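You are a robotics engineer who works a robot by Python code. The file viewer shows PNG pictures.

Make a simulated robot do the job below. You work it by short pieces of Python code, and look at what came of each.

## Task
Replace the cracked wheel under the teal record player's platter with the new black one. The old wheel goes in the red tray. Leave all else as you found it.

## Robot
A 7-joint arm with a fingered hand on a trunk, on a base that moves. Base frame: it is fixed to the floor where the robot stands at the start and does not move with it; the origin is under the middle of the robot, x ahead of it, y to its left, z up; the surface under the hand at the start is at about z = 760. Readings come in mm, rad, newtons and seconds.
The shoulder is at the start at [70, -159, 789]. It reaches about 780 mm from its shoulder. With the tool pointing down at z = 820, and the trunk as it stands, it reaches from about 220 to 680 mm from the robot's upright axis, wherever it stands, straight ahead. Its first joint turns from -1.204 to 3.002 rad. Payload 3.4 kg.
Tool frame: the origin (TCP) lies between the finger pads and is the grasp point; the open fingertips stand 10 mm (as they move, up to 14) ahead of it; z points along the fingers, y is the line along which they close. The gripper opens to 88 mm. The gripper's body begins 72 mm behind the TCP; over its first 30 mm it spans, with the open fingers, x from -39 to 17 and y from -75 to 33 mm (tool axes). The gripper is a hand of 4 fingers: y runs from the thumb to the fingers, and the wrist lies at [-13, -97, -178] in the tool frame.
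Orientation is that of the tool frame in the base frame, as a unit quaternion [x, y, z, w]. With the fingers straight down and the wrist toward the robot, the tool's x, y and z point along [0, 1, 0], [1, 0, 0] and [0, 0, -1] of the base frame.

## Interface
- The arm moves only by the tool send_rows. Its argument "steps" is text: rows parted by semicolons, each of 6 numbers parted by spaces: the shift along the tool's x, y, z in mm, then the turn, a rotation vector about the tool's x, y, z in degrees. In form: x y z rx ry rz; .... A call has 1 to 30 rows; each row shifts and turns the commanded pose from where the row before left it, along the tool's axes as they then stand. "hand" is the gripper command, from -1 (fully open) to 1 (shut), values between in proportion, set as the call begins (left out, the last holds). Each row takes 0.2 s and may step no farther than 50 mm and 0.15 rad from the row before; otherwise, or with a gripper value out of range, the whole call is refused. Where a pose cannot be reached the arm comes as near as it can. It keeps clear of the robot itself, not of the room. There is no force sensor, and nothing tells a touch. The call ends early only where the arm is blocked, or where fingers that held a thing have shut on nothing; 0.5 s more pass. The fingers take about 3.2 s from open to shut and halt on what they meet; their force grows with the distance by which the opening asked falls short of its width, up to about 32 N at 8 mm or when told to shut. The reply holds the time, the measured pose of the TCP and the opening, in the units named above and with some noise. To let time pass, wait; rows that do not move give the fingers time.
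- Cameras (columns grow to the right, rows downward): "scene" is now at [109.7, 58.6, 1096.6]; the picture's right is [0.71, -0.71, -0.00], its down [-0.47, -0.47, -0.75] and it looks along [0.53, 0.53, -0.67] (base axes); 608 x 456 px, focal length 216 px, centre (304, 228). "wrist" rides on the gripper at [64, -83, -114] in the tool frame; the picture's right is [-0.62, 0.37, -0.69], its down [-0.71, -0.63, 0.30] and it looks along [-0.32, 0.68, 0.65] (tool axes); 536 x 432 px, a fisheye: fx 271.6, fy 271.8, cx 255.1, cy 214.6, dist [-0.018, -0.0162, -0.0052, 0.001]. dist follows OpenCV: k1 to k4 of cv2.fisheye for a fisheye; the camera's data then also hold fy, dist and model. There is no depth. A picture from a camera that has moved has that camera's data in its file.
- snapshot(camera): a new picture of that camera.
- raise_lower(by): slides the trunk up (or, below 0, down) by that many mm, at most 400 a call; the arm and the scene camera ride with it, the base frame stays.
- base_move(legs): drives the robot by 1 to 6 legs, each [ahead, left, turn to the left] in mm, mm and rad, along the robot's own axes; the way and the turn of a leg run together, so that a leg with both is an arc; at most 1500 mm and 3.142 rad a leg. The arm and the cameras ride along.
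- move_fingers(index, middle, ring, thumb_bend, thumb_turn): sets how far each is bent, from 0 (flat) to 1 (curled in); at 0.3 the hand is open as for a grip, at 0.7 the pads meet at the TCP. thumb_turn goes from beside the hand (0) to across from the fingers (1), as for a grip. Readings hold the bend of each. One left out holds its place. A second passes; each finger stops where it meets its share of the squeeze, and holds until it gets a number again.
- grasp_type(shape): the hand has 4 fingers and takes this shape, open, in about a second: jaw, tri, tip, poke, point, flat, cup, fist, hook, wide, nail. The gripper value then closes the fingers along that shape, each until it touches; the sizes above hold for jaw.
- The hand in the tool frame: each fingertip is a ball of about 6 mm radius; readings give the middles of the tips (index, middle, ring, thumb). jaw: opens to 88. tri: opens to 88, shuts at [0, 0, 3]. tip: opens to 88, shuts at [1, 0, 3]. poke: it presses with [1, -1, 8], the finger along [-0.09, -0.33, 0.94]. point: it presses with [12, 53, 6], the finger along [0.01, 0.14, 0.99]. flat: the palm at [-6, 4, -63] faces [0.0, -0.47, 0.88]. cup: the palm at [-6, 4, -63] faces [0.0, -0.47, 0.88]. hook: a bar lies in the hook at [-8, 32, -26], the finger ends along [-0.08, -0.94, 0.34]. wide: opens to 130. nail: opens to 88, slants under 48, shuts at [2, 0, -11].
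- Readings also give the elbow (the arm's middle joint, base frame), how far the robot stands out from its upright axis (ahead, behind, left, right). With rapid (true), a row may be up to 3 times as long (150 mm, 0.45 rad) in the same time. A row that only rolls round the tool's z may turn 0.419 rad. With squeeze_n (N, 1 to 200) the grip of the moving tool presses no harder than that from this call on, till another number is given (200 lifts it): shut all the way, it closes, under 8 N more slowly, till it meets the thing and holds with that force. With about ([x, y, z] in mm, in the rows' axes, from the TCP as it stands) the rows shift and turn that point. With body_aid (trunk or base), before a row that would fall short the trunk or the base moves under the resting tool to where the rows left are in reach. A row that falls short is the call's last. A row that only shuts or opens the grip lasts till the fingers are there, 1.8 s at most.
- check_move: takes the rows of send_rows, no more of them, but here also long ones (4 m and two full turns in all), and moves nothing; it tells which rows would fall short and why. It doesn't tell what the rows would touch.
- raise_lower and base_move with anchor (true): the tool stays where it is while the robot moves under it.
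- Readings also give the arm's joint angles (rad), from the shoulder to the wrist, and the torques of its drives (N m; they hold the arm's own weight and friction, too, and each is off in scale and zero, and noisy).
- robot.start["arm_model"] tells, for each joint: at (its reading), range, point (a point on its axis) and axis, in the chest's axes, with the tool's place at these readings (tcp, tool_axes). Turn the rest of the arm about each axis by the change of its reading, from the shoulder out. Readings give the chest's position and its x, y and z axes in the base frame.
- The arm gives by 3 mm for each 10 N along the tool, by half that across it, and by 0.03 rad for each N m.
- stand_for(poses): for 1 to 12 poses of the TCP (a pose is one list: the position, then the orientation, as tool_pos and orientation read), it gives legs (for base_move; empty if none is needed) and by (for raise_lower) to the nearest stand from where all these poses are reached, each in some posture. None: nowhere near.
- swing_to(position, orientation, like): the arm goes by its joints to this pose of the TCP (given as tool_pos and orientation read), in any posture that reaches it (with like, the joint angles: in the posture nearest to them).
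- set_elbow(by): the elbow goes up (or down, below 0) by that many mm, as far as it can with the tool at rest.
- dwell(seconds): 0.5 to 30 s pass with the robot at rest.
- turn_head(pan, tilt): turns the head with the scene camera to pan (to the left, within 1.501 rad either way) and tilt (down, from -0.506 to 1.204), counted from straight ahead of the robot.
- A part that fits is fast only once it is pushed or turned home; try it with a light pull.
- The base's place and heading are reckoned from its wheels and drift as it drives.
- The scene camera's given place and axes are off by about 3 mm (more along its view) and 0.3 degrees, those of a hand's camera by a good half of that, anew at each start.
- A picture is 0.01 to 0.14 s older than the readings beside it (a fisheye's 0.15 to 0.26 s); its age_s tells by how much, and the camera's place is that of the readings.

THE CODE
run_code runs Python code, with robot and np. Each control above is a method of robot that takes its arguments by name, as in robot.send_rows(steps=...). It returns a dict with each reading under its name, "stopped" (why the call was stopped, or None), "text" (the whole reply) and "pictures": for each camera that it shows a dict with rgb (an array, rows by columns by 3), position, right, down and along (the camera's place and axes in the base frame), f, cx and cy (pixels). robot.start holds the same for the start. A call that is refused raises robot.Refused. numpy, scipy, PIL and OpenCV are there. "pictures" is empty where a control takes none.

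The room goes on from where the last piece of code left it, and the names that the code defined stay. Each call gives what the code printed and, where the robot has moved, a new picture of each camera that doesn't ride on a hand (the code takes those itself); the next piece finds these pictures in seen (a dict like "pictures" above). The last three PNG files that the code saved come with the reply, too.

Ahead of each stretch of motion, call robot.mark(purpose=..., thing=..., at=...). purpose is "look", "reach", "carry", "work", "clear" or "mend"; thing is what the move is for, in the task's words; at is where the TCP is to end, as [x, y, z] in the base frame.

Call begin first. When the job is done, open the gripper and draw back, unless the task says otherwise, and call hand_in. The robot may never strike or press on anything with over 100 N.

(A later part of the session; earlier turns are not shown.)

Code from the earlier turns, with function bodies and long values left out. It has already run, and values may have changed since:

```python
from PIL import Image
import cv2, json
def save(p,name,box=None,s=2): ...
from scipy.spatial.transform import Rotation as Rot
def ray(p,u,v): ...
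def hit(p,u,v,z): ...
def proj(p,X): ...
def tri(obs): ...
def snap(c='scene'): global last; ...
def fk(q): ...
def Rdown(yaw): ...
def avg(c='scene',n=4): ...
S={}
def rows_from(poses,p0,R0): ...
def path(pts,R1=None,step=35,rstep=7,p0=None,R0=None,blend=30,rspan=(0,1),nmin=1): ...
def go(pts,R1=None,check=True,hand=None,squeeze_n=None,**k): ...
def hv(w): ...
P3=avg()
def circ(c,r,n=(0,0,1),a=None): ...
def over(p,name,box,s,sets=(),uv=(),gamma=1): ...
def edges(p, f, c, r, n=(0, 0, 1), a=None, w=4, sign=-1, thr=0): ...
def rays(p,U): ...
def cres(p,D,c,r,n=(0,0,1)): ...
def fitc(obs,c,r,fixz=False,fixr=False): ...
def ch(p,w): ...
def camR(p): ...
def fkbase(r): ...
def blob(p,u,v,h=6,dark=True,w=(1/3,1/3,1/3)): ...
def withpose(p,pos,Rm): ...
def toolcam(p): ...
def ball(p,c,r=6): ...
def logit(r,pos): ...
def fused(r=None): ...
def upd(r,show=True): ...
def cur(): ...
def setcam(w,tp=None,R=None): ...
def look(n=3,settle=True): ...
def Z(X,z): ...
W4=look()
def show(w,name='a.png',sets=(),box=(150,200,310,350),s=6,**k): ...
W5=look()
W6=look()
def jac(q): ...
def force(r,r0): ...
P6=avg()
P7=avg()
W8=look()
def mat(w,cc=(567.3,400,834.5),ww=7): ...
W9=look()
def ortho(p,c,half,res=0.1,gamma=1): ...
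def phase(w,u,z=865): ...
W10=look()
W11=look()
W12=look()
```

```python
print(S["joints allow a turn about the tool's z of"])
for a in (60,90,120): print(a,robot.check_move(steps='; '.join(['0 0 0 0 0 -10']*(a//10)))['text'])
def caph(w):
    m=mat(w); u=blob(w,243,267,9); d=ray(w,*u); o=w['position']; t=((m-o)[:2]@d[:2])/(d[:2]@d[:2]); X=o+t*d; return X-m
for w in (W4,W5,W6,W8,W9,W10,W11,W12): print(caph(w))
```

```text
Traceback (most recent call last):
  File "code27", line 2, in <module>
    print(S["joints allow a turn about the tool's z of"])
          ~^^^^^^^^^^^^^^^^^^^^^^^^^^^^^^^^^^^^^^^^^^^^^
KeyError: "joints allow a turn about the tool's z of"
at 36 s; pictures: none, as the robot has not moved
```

```python
for a in (60,90,120): print(a,robot.check_move(steps='; '.join(['0 0 0 0 0 -10']*(a//10)))['text'])
def caph(w):
    m=mat(w); u=blob(w,243,267,9); d=ray(w,*u); o=w['position']; t=((m-o)[:2]@d[:2])/(d[:2]@d[:2]); X=o+t*d; return X-m
for w in (W4,W5,W6,W8,W9,W10,W11,W12): print(caph(w))
print(S['text'])
```

```text
60 every row is in reach
fingertips at the last pose, as now bent (base frame): [[554.0, 411.0, 864.0], [567.0, 418.0, 863.0], [588.0, 406.0, 922.0], [574.0, 386.0, 865.0]]
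90 every row is in reach
fingertips at the last pose, as now bent (base frame): [[551.0, 402.0, 864.0], [559.0, 415.0, 863.0], [583.0, 415.0, 922.0], [580.0, 390.0, 865.0]]
120 every row is in reach
fingertips at the last pose, as now bent (base frame): [[552.0, 394.0, 864.0], [552.0, 409.0, 863.0], [574.0, 421.0, 922.0], [584.0, 398.0, 865.0]]
mat [567.38 399.67 834.58] 0.1 59
[-0.03  0.11 30.54]
mat [567.58 399.67 835.34] 0.1 58
[-0.05  0.17 30.59]
mat [568.05 399.67 834.95] 0.11 58
[-0.03  0.1  30.32]
mat [568.12 401.78 836.  ] 0.09 54
[ 0.13  0.05 30.14]
mat [568.19 402.54 835.47] 0.1 58
[ 0.14  0.21 30.38]
mat [567.65 400.12 836.25] 0.11 58
[-0.06 -0.09 30.43]
mat [567.5  400.55 835.86] 0.11 58
[ 0.03  0.04 30.49]
mat [568.88 399.19 834.72] 0.1 58
[ 0.02 -0.06 30.73]
time_s: 35.8
tool_pos: [569.1, 400.7, 862.9]
orientation: [0.3, 0.954, 0.001, -0.001]
width: 18.9
shape: tri
bend: [0.62, 0.6, 1.0, 0.61, 1.0]
fingertips: [[8.2, 15.1, 2.5], [-6.7, 16.4, 4.1], [-20.7, -4.3, -55.2], [0.5, -16.3, 2.2]]
joint angles: [2.438, 0.883, 0.995, 2.005, -1.03, -0.85, -0.026]
joint torques: [12.4, -1.6, 6.83, -4.07, -0.06, 0.55, 0.0]
elbow: [328.6, 93.4, 1048.1]
trunk travel left (down, up): [-531.0, 309.0]
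robot x, y, heading: [122.6, 453.0, -0.006]
stands out: [493.0, 242.0, 250.0, 434.0]
chest position: [123.4, 453.6, 909.6]
chest axes: [[1.0, -0.0047, -0.0014], [0.0047, 1.0, 0.0007], [0.0014, -0.0007, 1.0]]
head pan, tilt: [-0.148, 0.85]
at 36 s; pictures: scene
```

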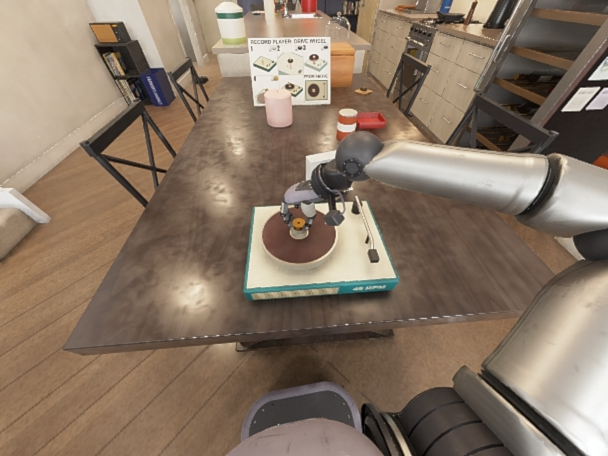

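```python
def turn(deg,dz=0,mx=13,**k):
    n=max(2,int(np.ceil(abs(deg)*1.3/mx))); t=np.linspace(0,1,n+1); s=np.diff(0.4*t+0.6*(3*t*t-2*t**3))
    return upd(robot.send_rows(steps='; '.join('0 0 %.3f 0 0 %.3f'%(-dz*x,-deg*x) for x in s),**k))
r=turn(60,0.5)
if fused()[2]<865: r=turn(50,0.5)
W13=look(); upd(S); show(W13); print(caph(W13)); print(blob(W13,244,267,8),phase(W13,(244,267)))
```

```text
stop None | t 37.6 pos [568.1, 399.9, 865.5] rot [0.06, -0.25, 115.18] w 18.8 
  tips [[8.2, 15.1, 2.5], [-6.7, 16.4, 4.1], [-20.7, -4.3, -55.2], [-0.7, -17.4, 2.6]] bend [0.62, 0.6, 1.0, 0.61, 1.0] 
  q [2.061, 0.717, 1.309, 1.546, -0.599, -1.426, -1.243] tau [14.49, -1.37, 7.61, -3.06, 0.98, 0.22, -0.04]
  fused [568.07 399.97 865.46]
look at [568.26 399.4  865.38] rot [ -0.03  -0.26 115.17] w 18.8
stop None | t 38.1 pos [568.1, 399.9, 865.5] rot [0.06, -0.25, 115.18] w 18.8 
  tips [[8.2, 15.1, 2.5], [-6.7, 16.4, 4.1], [-20.7, -4.3, -55.2], [-0.7, -17.4, 2.6]] bend [0.62, 0.6, 1.0, 0.61, 1.0] 
  q [2.061, 0.716, 1.309, 1.545, -0.599, -1.426, -1.243] tau [15.49, -0.82, 7.54, -2.45, 0.92, 0.39, 0.05]
  fused [568.26 399.4  865.38]
mat [569.83 399.13 835.79] 0.08 59
[ 0.03 -0.01 30.9 ]
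[240.62 269.18] (0.058, 1.4)
at 38 s; pictures: scene, a.png
```

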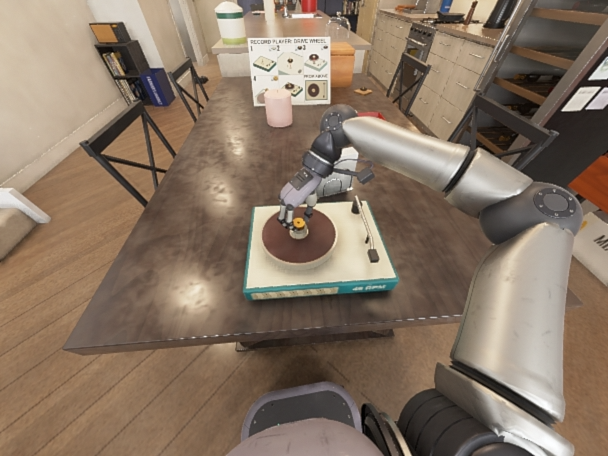

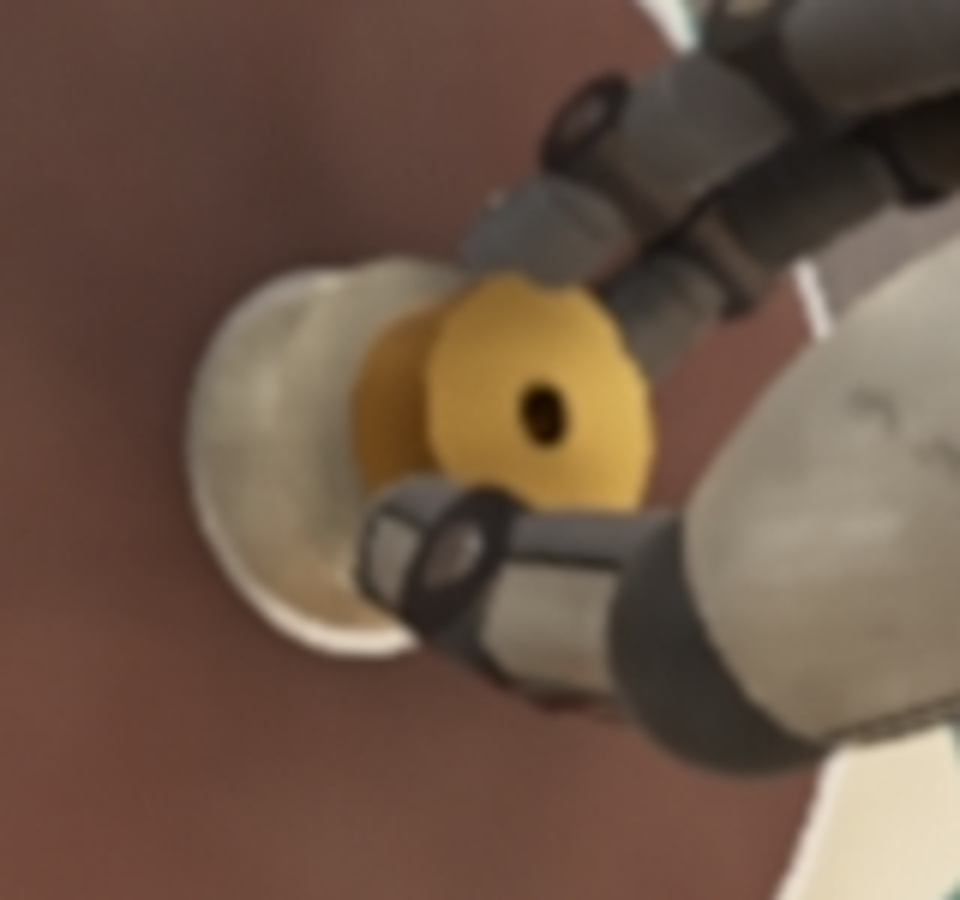

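```python
print(S['elbow'])
r=turn(55,-0.5); print(S['elbow'])
W14=look(); show(W14); print(caph(W14)); print(blob(W14,242,268,8),phase(W14,(242,268))); print(S['text'])
```

```text
[395.5, 132.0, 1011.5]
stop None | t 39.8 pos [569.0, 399.9, 864.2] rot [-0.06, -0.25, 170.02] w 18.4 
  tips [[6.6, 14.4, 3.2], [-5.5, 16.6, 4.3], [-20.7, -4.3, -55.2], [0.5, -17.0, 3.7]] bend [0.62, 0.61, 1.0, 0.61, 1.0] 
  q [2.018, 0.384, 1.281, 1.204, -0.588, -1.979, -2.07] tau [16.53, -0.48, 5.92, -2.24, 0.91, -0.46, -0.03]
  fused [569.01 399.91 863.98]
[437.6, 213.9, 1016.4]
look at [569.3  399.25 864.42] rot [ -0.01  -0.31 169.97] w 18.4
mat [571.02 400.28 834.73] 0.08 60
[-0.16 -0.14 30.93]
[240.02 269.6 ] (0.124, -1.5)
time_s: 40.3
tool_pos: [569.0, 399.9, 864.2]
orientation: [-0.643, 0.766, 0.002, -0.001]
width: 18.4
shape: tri
bend: [0.62, 0.61, 1.0, 0.61, 1.0]
fingertips: [[6.6, 14.4, 3.2], [-5.5, 16.6, 4.3], [-20.7, -4.3, -55.2], [0.5, -17.0, 3.7]]
joint angles: [2.019, 0.384, 1.279, 1.204, -0.588, -1.977, -2.07]
joint torques: [16.07, 0.42, 6.09, -2.1, 0.84, -0.49, 0.04]
elbow: [437.6, 213.9, 1016.4]
trunk travel left (down, up): [-531.0, 309.0]
robot x, y, heading: [122.6, 452.9, -0.006]
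stands out: [606.0, 242.0, 250.0, 313.0]
chest position: [124.0, 453.0, 906.1]
chest axes: [[1.0, -0.0047, -0.0016], [0.0047, 1.0, 0.0011], [0.0015, -0.0012, 1.0]]
head pan, tilt: [-0.148, 0.85]
at 40 s; pictures: scene, a.png
```

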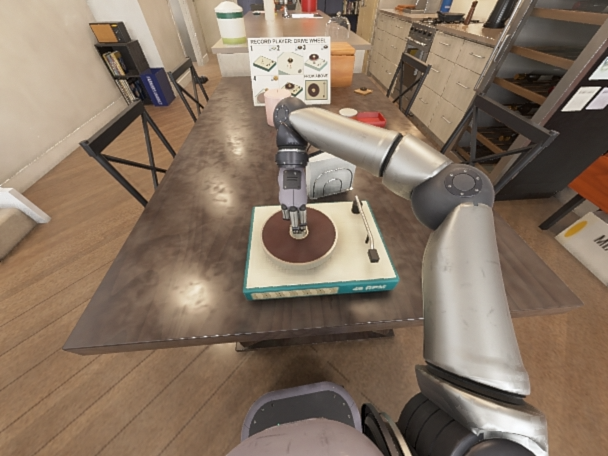

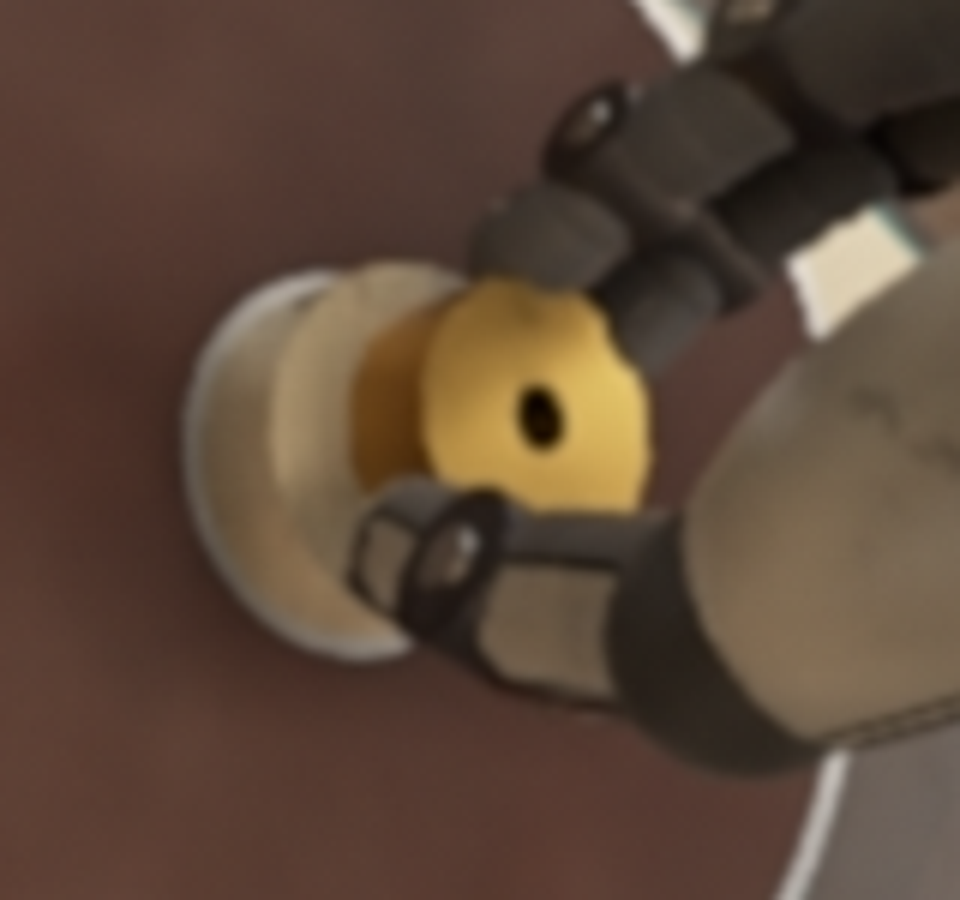

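```python
P14=avg()
def shift(a,b,box):
    A=cv2.GaussianBlur(a['rgb'].astype(np.float32).mean(2),(0,0),1.0);B=cv2.GaussianBlur(b['rgb'].astype(np.float32).mean(2),(0,0),1.0)
    gy,gx=np.gradient((A+B)/2); sl=np.s_[box[1]:box[3],box[0]:box[2]]
    M=np.c_[gx[sl].ravel(),gy[sl].ravel(),A[sl].ravel(),np.ones(A[sl].size)]
    return np.linalg.lstsq(M,(A-B)[sl].ravel(),rcond=None)[0][:2]
for n,b in dict(farL=(245,200,264,216),nearL=(238,280,260,304),nearR=(385,268,404,294),farR=(360,196,378,216),tablecorner=(58,335,90,360),candle=(260,110,298,132),chair=(78,130,110,160)).items():
    print(n,shift(P3,P6,b),shift(P3,P7,b),shift(P3,P14,b))
ims=[]
for w in (W4,W8,W11,W12,W13,W14):
    m=mat(w); u=proj(w,m+[0,0,16])[0].astype(int); ims.append(cv2.resize(w['rgb'][v0:v0+1] if False else w['rgb'][u[1]-35:u[1]+35,u[0]-40:u[0]+40],None,fx=5,fy=5,interpolation=cv2.INTER_CUBIC))
Image.fromarray(np.vstack([np.hstack(ims[:3]),np.hstack(ims[3:])])).save('a.png')
```

```text
farL [-0.16  0.01] [-0.12 -0.25] [-0.  -0.3]
nearL [-0.16  0.45] [-0.52 -0.35] [-0.37 -0.29]
nearR [0.32 0.43] [-0.2   0.17] [0.24 0.37]
farR [0.2  0.03] [ 0.02 -0.03] [ 0.28 -0.02]
tablecorner [-0.77  0.57] [-0.35  0.29] [-0.57  0.43]
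candle [-0.06 -0.29] [-0.09 -0.2 ] [-0.87 -0.84]
chair [-0.66 -0.2 ] [-0.42 -0.05] [-0.48 -0.23]
mat [567.38 399.67 834.58] 0.1 59
mat [568.12 401.78 836.  ] 0.09 54
mat [567.5  400.55 835.86] 0.11 58
mat [568.88 399.19 834.72] 0.1 58
mat [569.83 399.13 835.79] 0.08 59
mat [571.02 400.28 834.73] 0.08 60
at 40 s; pictures: a.png
```

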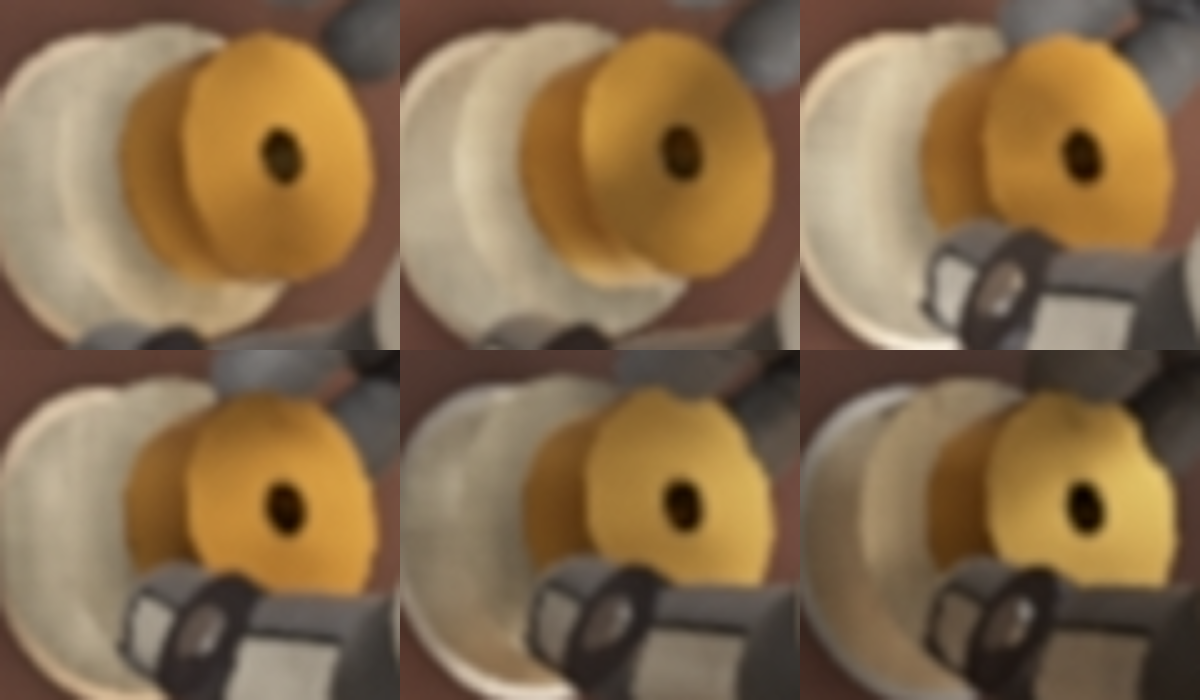

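```python
print(robot.check_move(steps='; '.join(['0 0 0.15 0 0 10']*25))['text'])
robot.mark(purpose='work',thing="cap on the record player's platter",at=[568,400,861])
upd(robot.send_rows(steps='0 0 0 0 0 0',hand=hv(38)),False)
r=turn(-240,-5.0,mx=21); print(S['elbow'])
W15=look(); show(W15); print(caph(W15)); print(blob(W15,243,267,8),phase(W15,(243,267)))
```

```text
every row is in reach
fingertips at the last pose, as now bent (base frame): [[577.0, 387.0, 861.0], [565.0, 384.0, 860.0], [546.0, 401.0, 919.0], [566.0, 417.0, 861.0]]
stop None | t 45.1 pos [569.6, 401.9, 861.7] rot [0.15, 0.21, -69.72] w 37.7 
  tips [[7.2, 25.0, 2.8], [-7.2, 25.7, 2.9], [-20.7, -5.9, -47.2], [-0.7, -26.0, 3.5]] bend [0.53, 0.53, 0.95, 0.53, 1.0] 
  q [2.742, 0.009, 0.661, 1.777, -0.881, -1.384, 2.187] tau [8.63, 2.67, 1.09, -4.1, -0.23, -0.43, 0.04]
  fused [569.17 401.51 862.01]
[319.2, 309.1, 1160.1]
look at [569.34 401.52 861.5 ] rot [  0.14   0.15 -69.75] w 37.7
mat [569.3  402.64 835.19] 0.2 58
[ 0.   -0.   30.61]
[242.09 266.57] (0.012, 3.6)
at 46 s; pictures: scene, a.png
```

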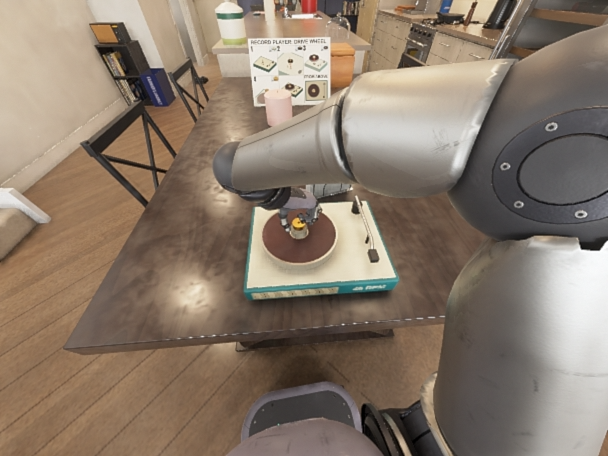

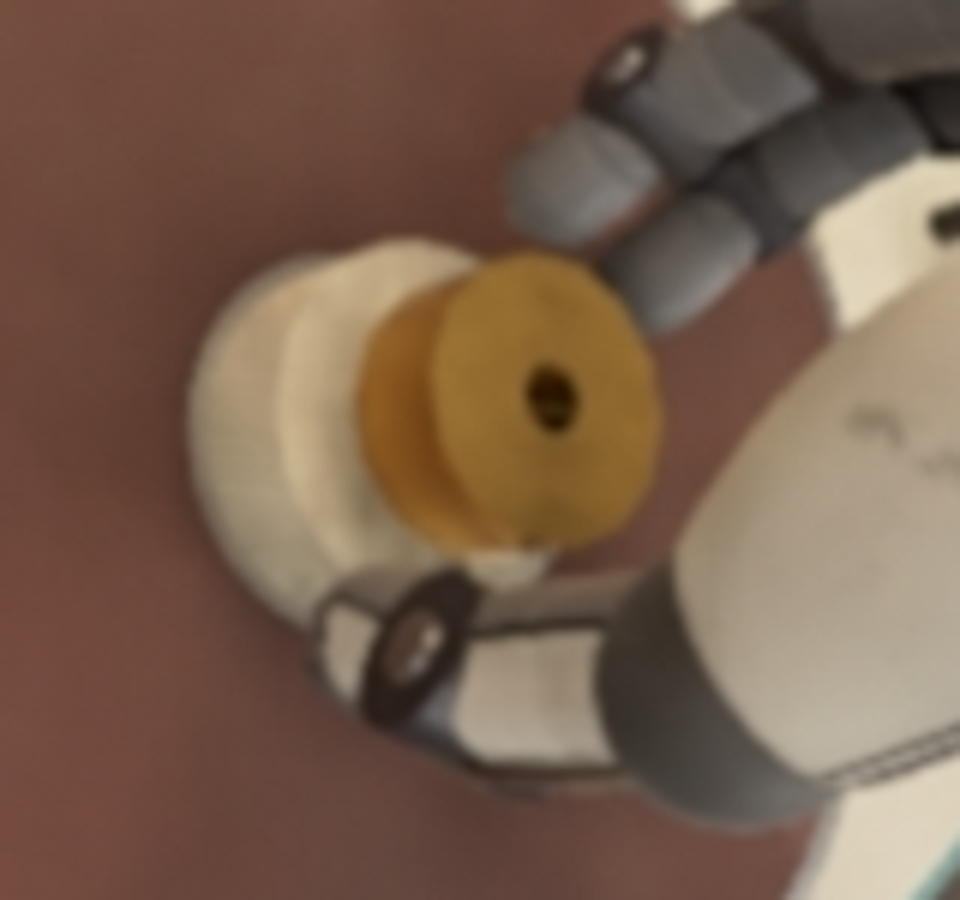

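```python
r=upd(robot.send_rows(steps='0 0 1.0 0 0 0; 0 0 0 0 0 0',hand=1,squeeze_n=11))
r=turn(125,3.5,mx=17)
W16=look(); upd(S); show(W16); print(caph(W16)); print(blob(W16,243,267,8),phase(W16,(243,267)),force(S,W4['S']))
```

```text
stop None | t 47.4 pos [568.2, 400.6, 860.5] rot [0.15, 0.21, -69.72] w 21.9 
  tips [[7.2, 16.4, 3.0], [-6.6, 16.3, 2.2], [-20.8, -6.0, -52.5], [-0.2, -17.0, 1.9]] bend [0.6, 0.61, 0.99, 0.6, 1.0] 
  q [2.733, 0.021, 0.674, 1.782, -0.895, -1.395, 2.197] tau [9.35, 2.53, 1.58, -4.02, -0.32, -0.27, -0.02]
  fused [567.26 401.3  860.58]
stop None | t 50.1 pos [570.1, 401.0, 861.9] rot [0.43, -0.23, 55.2] w 20.2 
  tips [[7.2, 16.4, 3.0], [-7.3, 16.3, 2.6], [-21.2, -3.9, -55.0], [0.0, -15.7, 1.6]] bend [0.6, 0.62, 1.0, 0.62, 1.0] 
  q [2.419, 0.887, 1.018, 1.998, -1.035, -0.862, -0.028] tau [11.21, -2.4, 7.6, -2.67, 0.75, 0.74, 0.09]
  fused [569.23 399.32 861.41]
look at [569.57 399.31 862.18] rot [ 0.33 -0.17 55.29] w 20.2
stop None | t 50.6 pos [570.1, 401.0, 861.9] rot [0.43, -0.23, 55.3] w 20.2 
  tips [[7.2, 16.4, 3.0], [-7.3, 16.3, 2.6], [-21.2, -3.9, -55.0], [0.0, -15.7, 1.6]] bend [0.6, 0.62, 1.0, 0.62, 1.0] 
  q [2.419, 0.888, 1.018, 1.997, -1.035, -0.862, -0.03] tau [11.67, -2.58, 7.28, -2.37, 0.68, 0.83, 0.13]
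  fused [569.57 399.31 862.18]
mat [568.62 399.38 834.82] 0.12 58
[-0.04  0.14 31.27]
[241.41 265.1 ] (0.083, -4.8) [-4.54  2.69  7.34 -0.24 -0.26 -0.13]
at 51 s; pictures: scene, a.png
```

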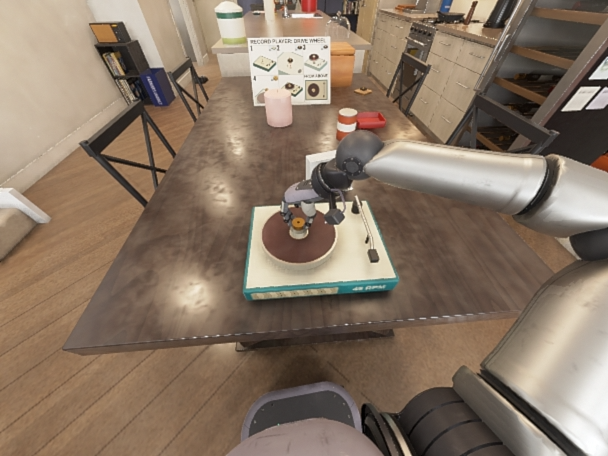

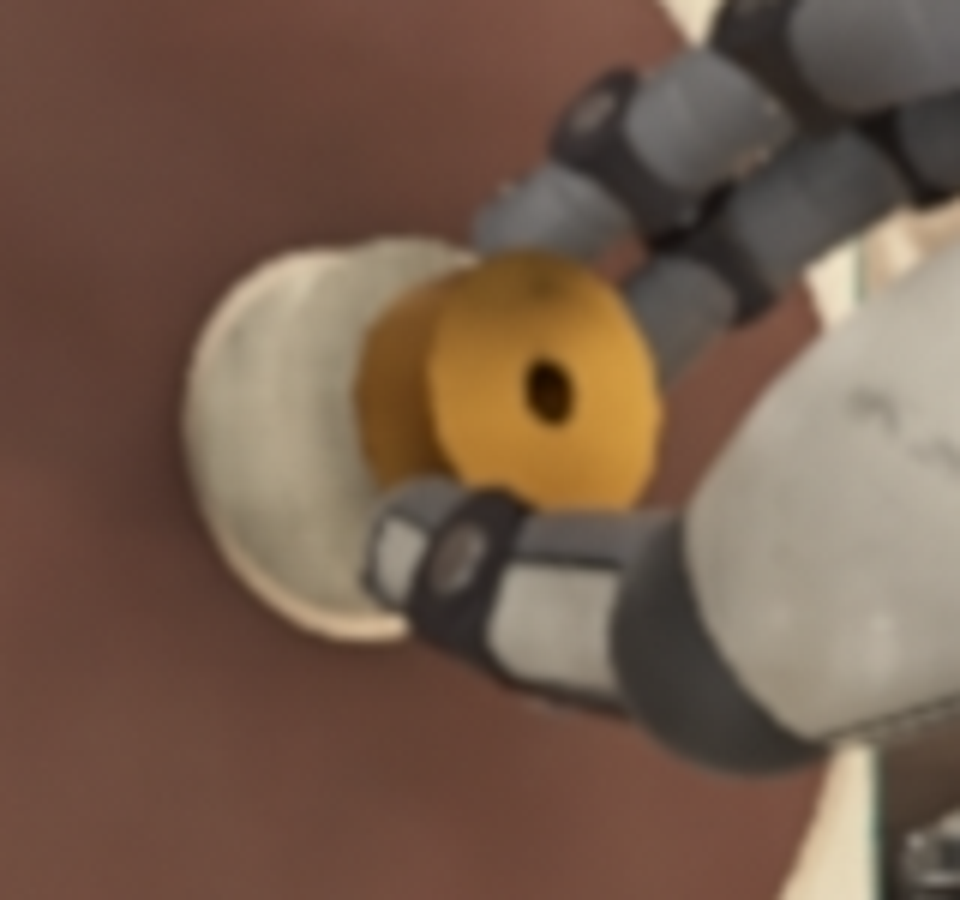

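```python
r=turn(110,0.3,mx=17)
W17=look(); upd(S); show(W17); print(caph(W17)); print(blob(W17,243,267,8),phase(W17,(243,267)))
```

```text
stop None | t 53.0 pos [568.3, 402.7, 862.4] rot [-0.49, -0.64, 165.21] w 20.2 
  tips [[7.1, 14.6, 2.8], [-7.0, 15.3, 1.9], [-21.2, -3.9, -55.0], [0.1, -17.3, 1.9]] bend [0.61, 0.63, 1.0, 0.6, 1.0] 
  q [1.974, 0.422, 1.353, 1.23, -0.607, -1.948, -1.967] tau [16.26, -0.44, 5.81, -1.41, 1.27, -1.33, 0.12]
  fused [568.67 401.91 864.14]
look at [568.95 401.42 864.36] rot [ -0.42  -0.75 165.24] w 19.8
stop None | t 53.5 pos [568.3, 402.7, 862.5] rot [-0.4, -0.71, 165.21] w 19.8 
  tips [[7.1, 14.6, 2.8], [-7.0, 15.3, 1.9], [-21.2, -3.9, -55.0], [0.1, -17.3, 1.9]] bend [0.61, 0.63, 1.0, 0.6, 1.0] 
  q [1.976, 0.422, 1.351, 1.229, -0.607, -1.948, -1.967] tau [15.93, -0.26, 6.09, -1.05, 1.25, -1.23, 0.14]
  fused [568.95 401.42 864.36]
mat [570.99 399.75 836.65] 0.07 58
[-0.08 -0.06 31.6 ]
[239.86 267.41] (0.057, 5.0)
at 53 s; pictures: scene, a.png
```

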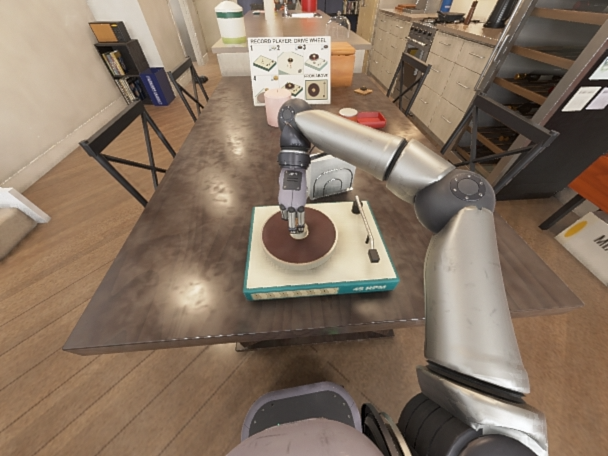

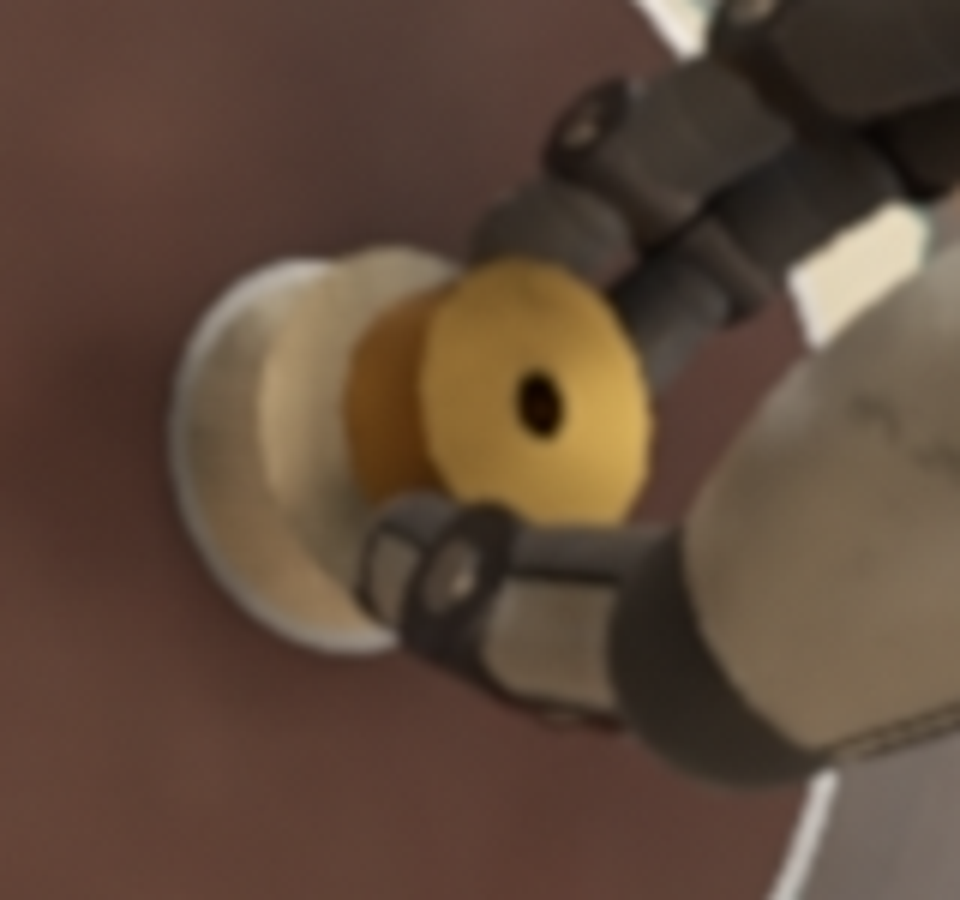

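```python
r=upd(robot.send_rows(steps='0 0 -1 0 0 0; 0 0 -1 0 0 0'))
W18=look(); print(caph(W18),force(S,W17['S']))
```

```text
stop None | t 54.2 pos [568.3, 401.4, 863.5] rot [-0.4, -0.71, 165.21] w 20.2 
  tips [[7.1, 14.6, 2.8], [-7.0, 15.3, 1.9], [-21.2, -3.9, -55.0], [0.1, -17.3, 1.9]] bend [0.61, 0.63, 1.0, 0.6, 1.0] 
  q [2.012, 0.414, 1.288, 1.23, -0.569, -1.929, -1.998] tau [16.93, -0.03, 6.03, -1.62, 1.23, -1.4, 0.16]
  fused [567.43 401.25 864.28]
look at [567.53 400.91 864.72] rot [ -0.44  -0.7  165.25] w 20.2
mat [569.58 399.37 836.43] 0.1 58
[-0.19 -0.14 31.68] [ 1.25 -1.43  1.96  0.02  0.04 -0.02]
at 55 s; pictures: scene
```

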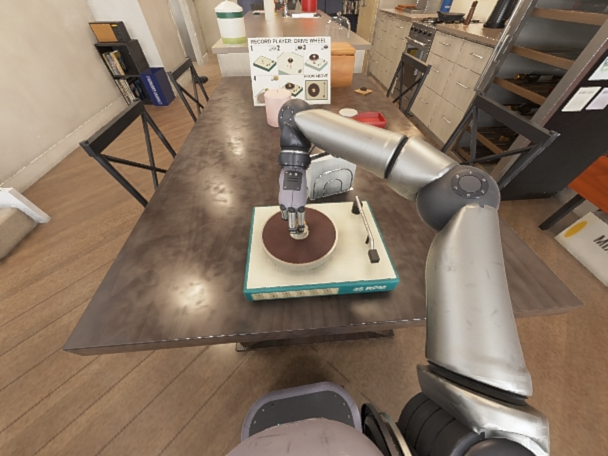

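```python
upd(robot.send_rows(steps='0 0 2 0 0 0; 0 0 0 0 0 0',hand=hv(38)),False)
r=turn(-235,-3.0,mx=21)
r=upd(robot.send_rows(steps='0 0 0 0 0 0',hand=1,squeeze_n=11))
r=turn(125,4.0,mx=17)
W19=look(); upd(S); show(W19); print(caph(W19)); print(blob(W19,243,267,8),phase(W19,(243,267)),force(S,W4['S']))
```

```text
stop None | t 59.4 pos [568.4, 401.0, 861.9] rot [0.06, 0.34, -69.83] w 38.3 
  tips [[7.2, 24.6, 3.2], [-7.1, 24.7, 2.8], [-21.3, -5.7, -46.9], [0.1, -27.3, 4.4]] bend [0.52, 0.53, 0.95, 0.53, 1.0] 
  q [2.721, 0.038, 0.691, 1.778, -0.915, -1.414, 2.206] tau [8.7, 2.34, 1.48, -4.24, -0.24, -0.44, 0.06]
  fused [568.8  401.54 862.36]
stop None | t 61.1 pos [568.3, 400.8, 861.7] rot [0.06, 0.34, -69.83] w 19.0 
  tips [[7.1, 16.7, 3.2], [-7.4, 15.3, 3.0], [-21.1, -5.5, -51.3], [0.4, -17.3, 2.3]] bend [0.61, 0.62, 0.99, 0.61, 1.0] 
  q [2.721, 0.038, 0.691, 1.78, -0.915, -1.412, 2.206] tau [10.13, 2.37, 1.81, -4.15, -0.43, -0.18, 0.1]
  fused [568.41 401.48 861.81]
stop None | t 63.7 pos [570.4, 399.9, 862.4] rot [0.07, -0.22, 55.34] w 17.4 
  tips [[7.1, 16.7, 3.2], [-8.3, 15.3, 4.4], [-21.1, -3.7, -55.4], [-0.3, -17.1, 3.0]] bend [0.6, 0.62, 1.0, 0.61, 1.0] 
  q [2.424, 0.885, 1.012, 1.998, -1.037, -0.857, -0.03] tau [11.07, -2.68, 7.49, -2.68, 0.79, 0.88, 0.1]
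  fused [570.52 399.8  862.99]
look at [570.11 400.29 863.64] rot [ 0.02 -0.22 55.31] w 17.4
stop None | t 64.2 pos [570.4, 399.9, 862.4] rot [0.07, -0.22, 55.34] w 17.4 
  tips [[7.1, 16.7, 3.2], [-8.3, 15.3, 4.4], [-21.1, -3.7, -55.4], [-0.3, -17.1, 3.0]] bend [0.6, 0.62, 1.0, 0.61, 1.0] 
  q [2.424, 0.885, 1.014, 1.998, -1.035, -0.857, -0.031] tau [11.34, -2.84, 7.28, -2.48, 0.69, 0.9, 0.16]
  fused [570.11 400.29 863.64]
mat [568.65 400.18 835.93] 0.08 58
[-0.06  0.18 32.15]
[241.39 265.08] (0.058, -0.7) [-4.03  3.32  6.89 -0.24 -0.23 -0.14]
at 64 s; pictures: scene, a.png
```

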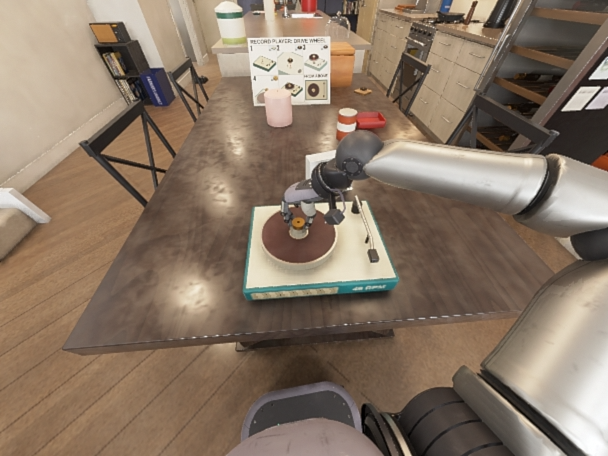

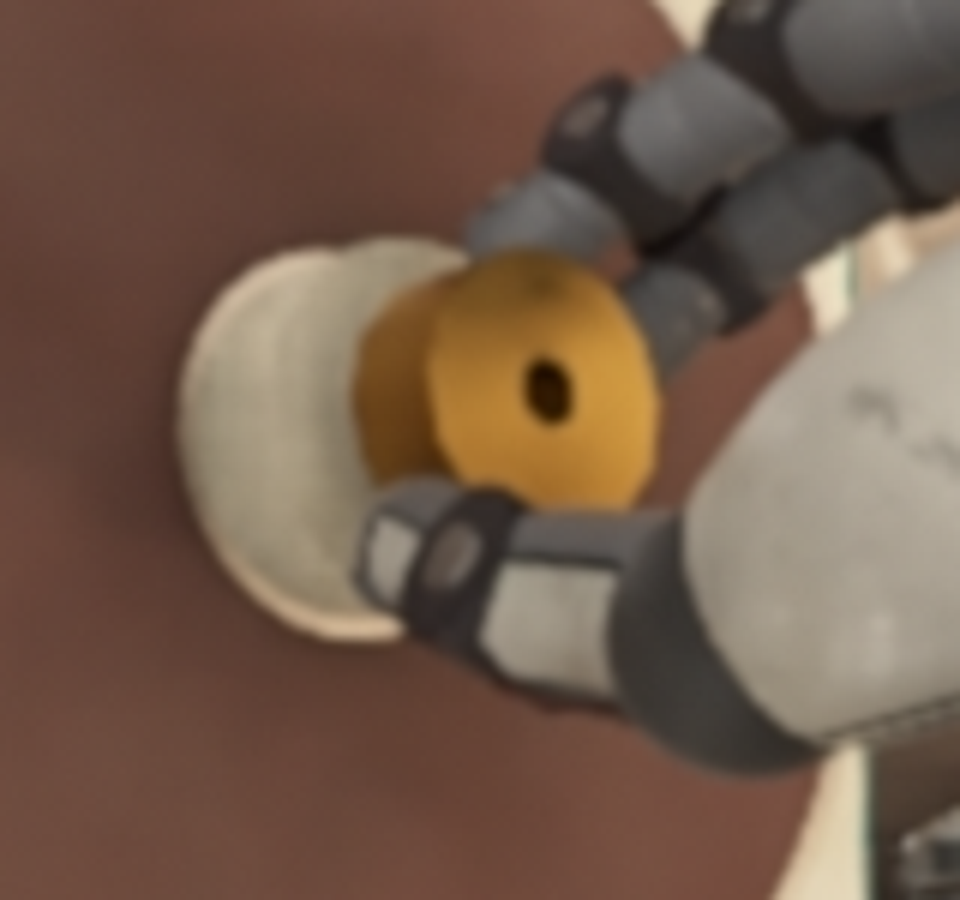

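```python
r=turn(105,1.3,mx=17)
W20=look(); upd(S); show(W20); print(caph(W20)); print(blob(W20,243,267,8),phase(W20,(243,267)))
```

```text
stop None | t 66.6 pos [568.7, 402.1, 865.4] rot [-0.24, -0.53, 160.37] w 17.0 
  tips [[7.2, 16.8, 4.4], [-8.1, 13.6, 4.3], [-21.1, -3.7, -55.4], [-0.3, -17.1, 3.0]] bend [0.61, 0.62, 1.0, 0.62, 1.0] 
  q [1.958, 0.449, 1.382, 1.244, -0.616, -1.918, -1.885] tau [16.73, 0.42, 6.59, -2.11, 0.94, -1.32, 0.12]
  fused [568.64 400.33 865.94]
look at [568.56 400.18 865.74] rot [ -0.17  -0.55 160.49] w 16.8
stop None | t 67.1 pos [568.6, 402.3, 865.3] rot [-0.08, -0.51, 160.46] w 16.8 
  tips [[6.5, 14.7, 3.9], [-7.0, 14.4, 4.0], [-21.1, -3.7, -55.4], [-1.0, -16.6, 3.0]] bend [0.61, 0.62, 1.0, 0.61, 1.0] 
  q [1.958, 0.449, 1.382, 1.244, -0.616, -1.92, -1.885] tau [16.99, 0.97, 6.52, -1.9, 0.9, -1.28, 0.15]
  fused [568.56 400.18 865.74]
mat [569.86 398.83 836.82] 0.08 58
[-0.03 -0.02 32.34]
[240.09 267.01] (0.073, 3.2)
at 67 s; pictures: scene, a.png
```

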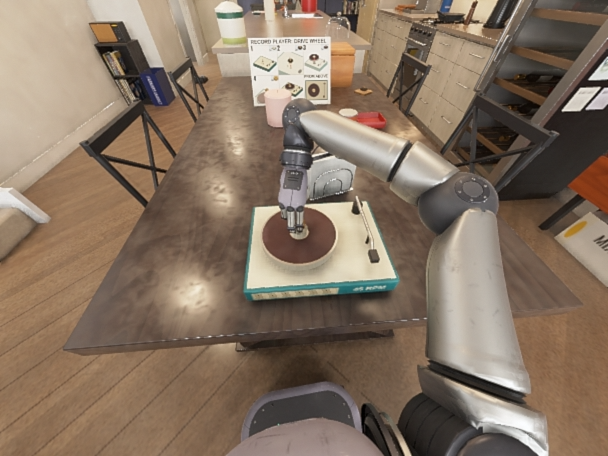

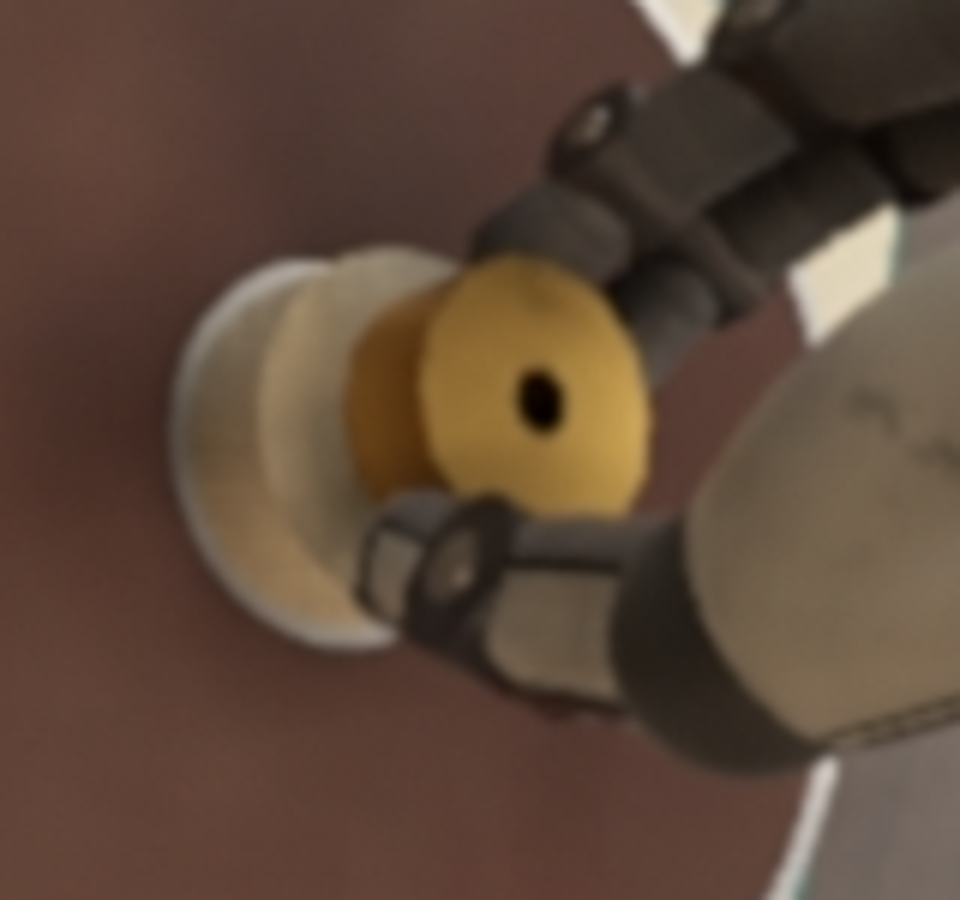

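```python
upd(robot.send_rows(steps='0 0 2 0 0 0; 0 0 0 0 0 0',hand=hv(38)),False)
r=turn(-230,-2.5,mx=21)
r=upd(robot.send_rows(steps='0 0 0 0 0 0',hand=1,squeeze_n=10))
r=turn(125,4.0,mx=17)
W21=look(); upd(S); show(W21); print(caph(W21)); print(blob(W21,243,267,8),phase(W21,(243,267)),force(S,W19['S']))
```

```text
stop None | t 71.7 pos [566.9, 400.3, 864.2] rot [-0.13, -0.09, -69.72] w 39.3 
  tips [[7.9, 25.2, 2.3], [-7.7, 25.1, 3.0], [-21.1, -5.7, -47.0], [0.1, -25.7, 1.9]] bend [0.53, 0.52, 0.95, 0.51, 1.0] 
  q [2.674, 0.093, 0.75, 1.778, -0.979, -1.478, 2.244] tau [8.93, 2.06, 1.77, -4.09, -0.21, -0.43, 0.06]
  fused [567.41 400.68 862.96]
stop None | t 73.5 pos [566.9, 400.3, 864.1] rot [-0.13, -0.09, -69.61] w 20.4 
  tips [[7.4, 16.4, 2.1], [-8.3, 15.1, 2.7], [-21.7, -5.5, -50.8], [0.2, -18.2, 2.6]] bend [0.61, 0.63, 0.99, 0.6, 1.0] 
  q [2.674, 0.093, 0.75, 1.778, -0.981, -1.477, 2.244] tau [9.6, 2.48, 1.99, -3.94, -0.31, -0.33, 0.04]
  fused [567.74 400.58 863.06]
stop None | t 76.2 pos [571.6, 400.3, 865.0] rot [-0.08, -0.51, 55.2] w 18.9 
  tips [[8.0, 16.5, 3.2], [-7.0, 13.4, 3.1], [-20.9, -4.2, -55.0], [0.8, -17.1, 3.0]] bend [0.61, 0.63, 1.0, 0.6, 1.0] 
  q [2.414, 0.89, 1.028, 1.997, -1.049, -0.864, -0.024] tau [10.19, -2.94, 6.86, -1.41, 1.09, 0.5, 0.17]
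  fused [572.28 399.55 865.18]
look at [571.8  399.75 865.12] rot [-0.16 -0.46 55.23] w 18.9
stop None | t 76.7 pos [571.6, 400.3, 865.0] rot [-0.08, -0.51, 55.2] w 18.9 
  tips [[8.0, 16.5, 3.2], [-7.0, 13.4, 3.1], [-20.9, -4.2, -55.0], [0.8, -17.1, 3.0]] bend [0.61, 0.63, 1.0, 0.6, 1.0] 
  q [2.414, 0.89, 1.028, 1.997, -1.047, -0.864, -0.024] tau [10.51, -3.45, 6.76, -1.29, 0.99, 0.52, 0.2]
  fused [571.8  399.75 865.12]
mat [569.23 399.97 836.23] 0.09 59
[-0.1   0.32 32.56]
[238.89 264.28] (0.05, -7.4) [-2.19  0.53 -2.02 -0.03 -0.   -0.01]
at 77 s; pictures: scene, a.png
```

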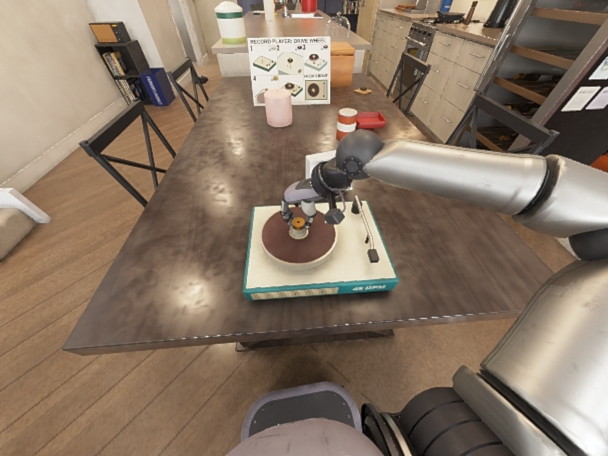

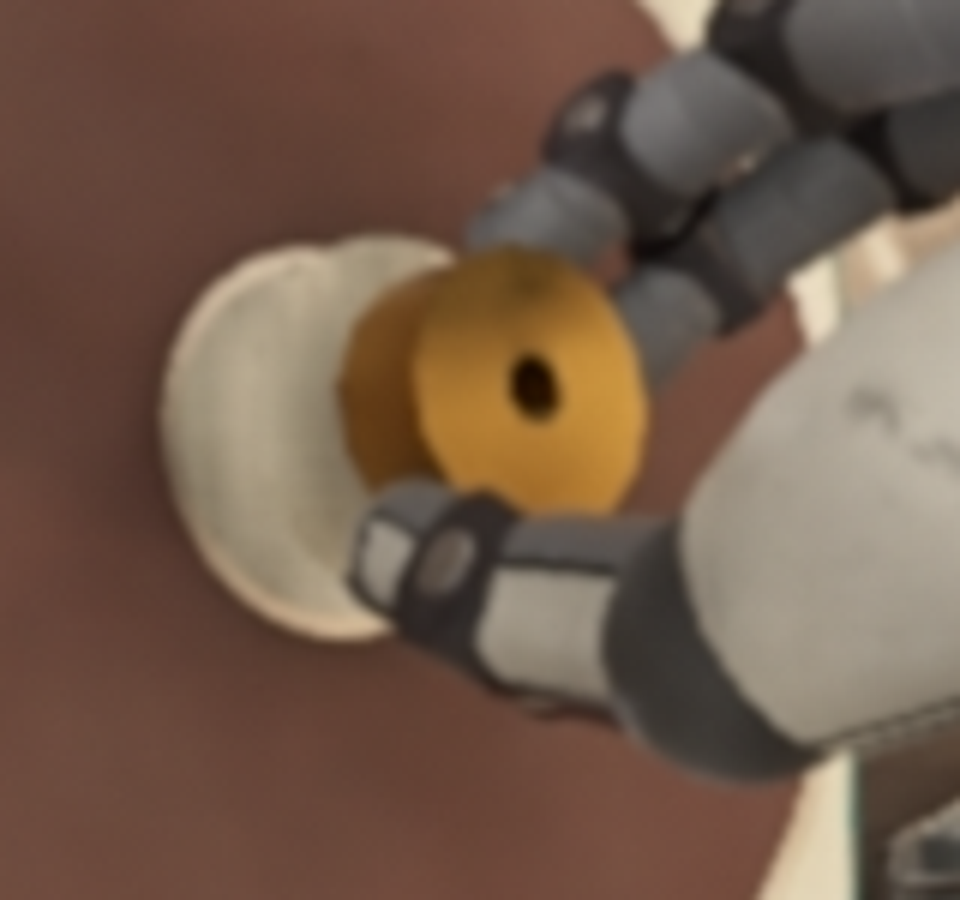

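```python
def rel(d,deg=0,n=4,**k):
    p0,R0=cur(); t=np.linspace(0,1,n+1)[1:]; s=0.5*t+0.5*(3*t*t-2*t**3)
    return upd(robot.send_rows(steps=rows_from([(p0+np.array(d)*x,Rot.from_euler('z',deg*x,degrees=True)*R0) for x in s],p0,R0),**k))
r=rel((0.5,0,2),45,n=7)
W22=look(); upd(S); show(W22); print(caph(W22)); print(blob(W22,241,266,8),phase(W22,(241,266)))
```

```text
stop None | t 78.6 pos [570.2, 401.2, 865.1] rot [-0.06, -0.68, 100.33] w 18.6 
  tips [[8.0, 16.5, 3.2], [-7.1, 13.6, 4.1], [-20.9, -4.2, -55.0], [-0.4, -16.2, 2.2]] bend [0.61, 0.62, 1.0, 0.61, 1.0] 
  q [2.1, 0.796, 1.29, 1.656, -0.665, -1.262, -0.998] tau [13.45, -0.97, 7.12, -2.11, 1.03, -0.73, 0.09]
  fused [571.14 400.92 864.8 ]
look at [570.54 400.23 864.48] rot [ -0.    -0.66 100.36] w 18.6
stop None | t 79.1 pos [570.3, 401.2, 865.1] rot [0.05, -0.7, 100.33] w 18.6 
  tips [[8.0, 16.5, 3.2], [-7.1, 13.6, 4.1], [-20.9, -4.2, -55.0], [-0.5, -17.2, 2.8]] bend [0.61, 0.62, 1.0, 0.61, 1.0] 
  q [2.098, 0.796, 1.29, 1.655, -0.663, -1.264, -0.998] tau [13.69, -0.78, 6.87, -1.99, 0.95, -0.68, 0.16]
  fused [570.54 400.23 864.48]
mat [568.67 399.01 834.73] 0.11 59
[ 0.14 -0.07 32.69]
[238.8  264.98] (0.059, -7.0)
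at 79 s; pictures: scene, a.png
```

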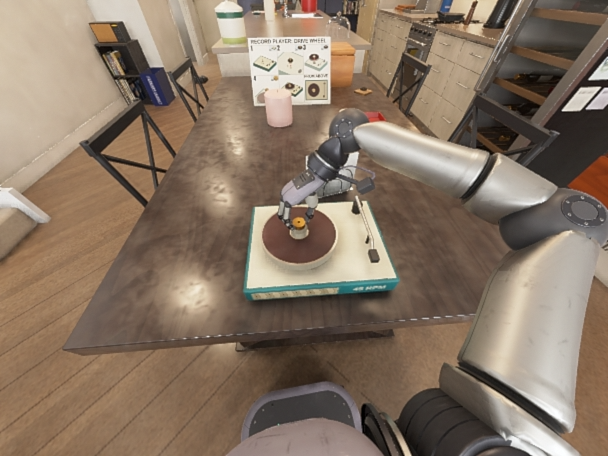

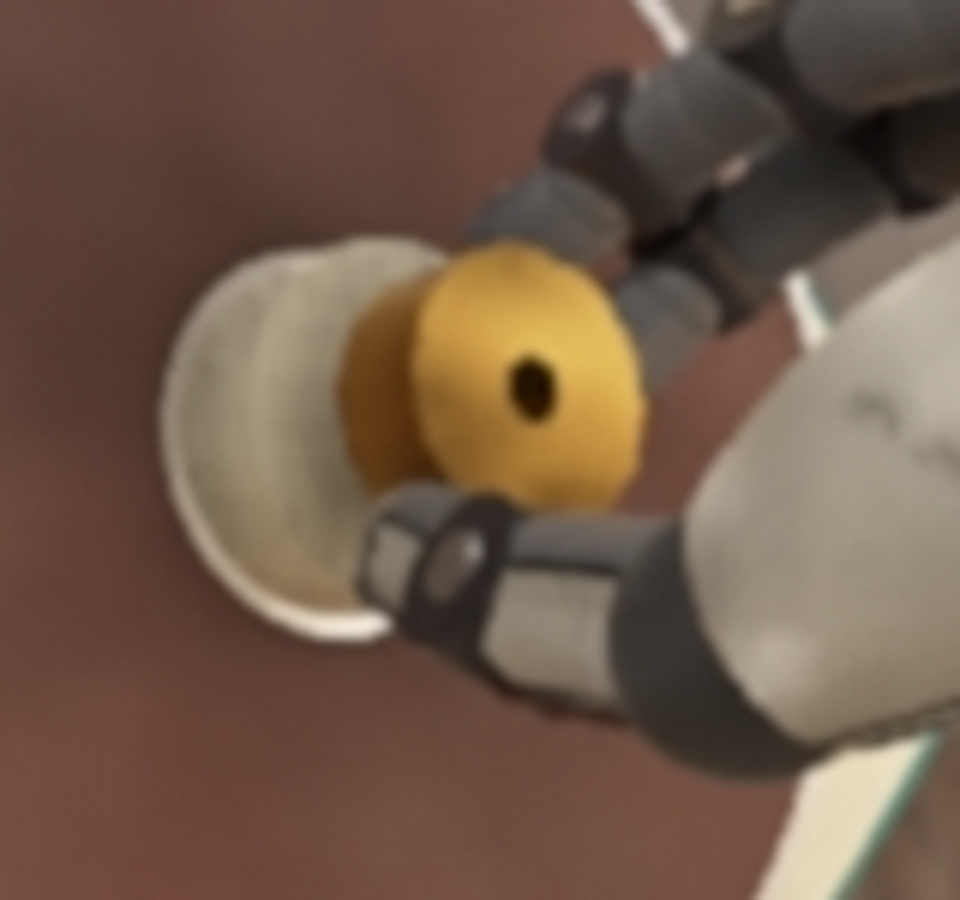

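```python
r=turn(68,0,mx=17)
W23=look(); print(caph(W23)); print(blob(W23,241,266,8))
```

```text
stop None | t 80.8 pos [570.2, 401.7, 864.9] rot [-0.68, -0.48, 168.07] w 18.5 
  tips [[8.0, 16.5, 3.2], [-7.1, 13.6, 4.1], [-20.9, -4.2, -55.0], [-0.5, -17.2, 2.8]] bend [0.61, 0.62, 1.0, 0.61, 1.0] 
  q [1.988, 0.401, 1.333, 1.206, -0.606, -1.974, -2.026] tau [16.75, 1.93, 4.69, -2.77, 0.11, -1.76, 0.19]
  fused [569.43 401.01 865.83]
look at [569.54 401.06 865.55] rot [ -0.58  -0.45 168.24] w 18.5
mat [570.26 399.21 835.5 ] 0.08 59
[-0.23 -0.19 32.79]
[238.69 265.07]
at 81 s; pictures: scene
```

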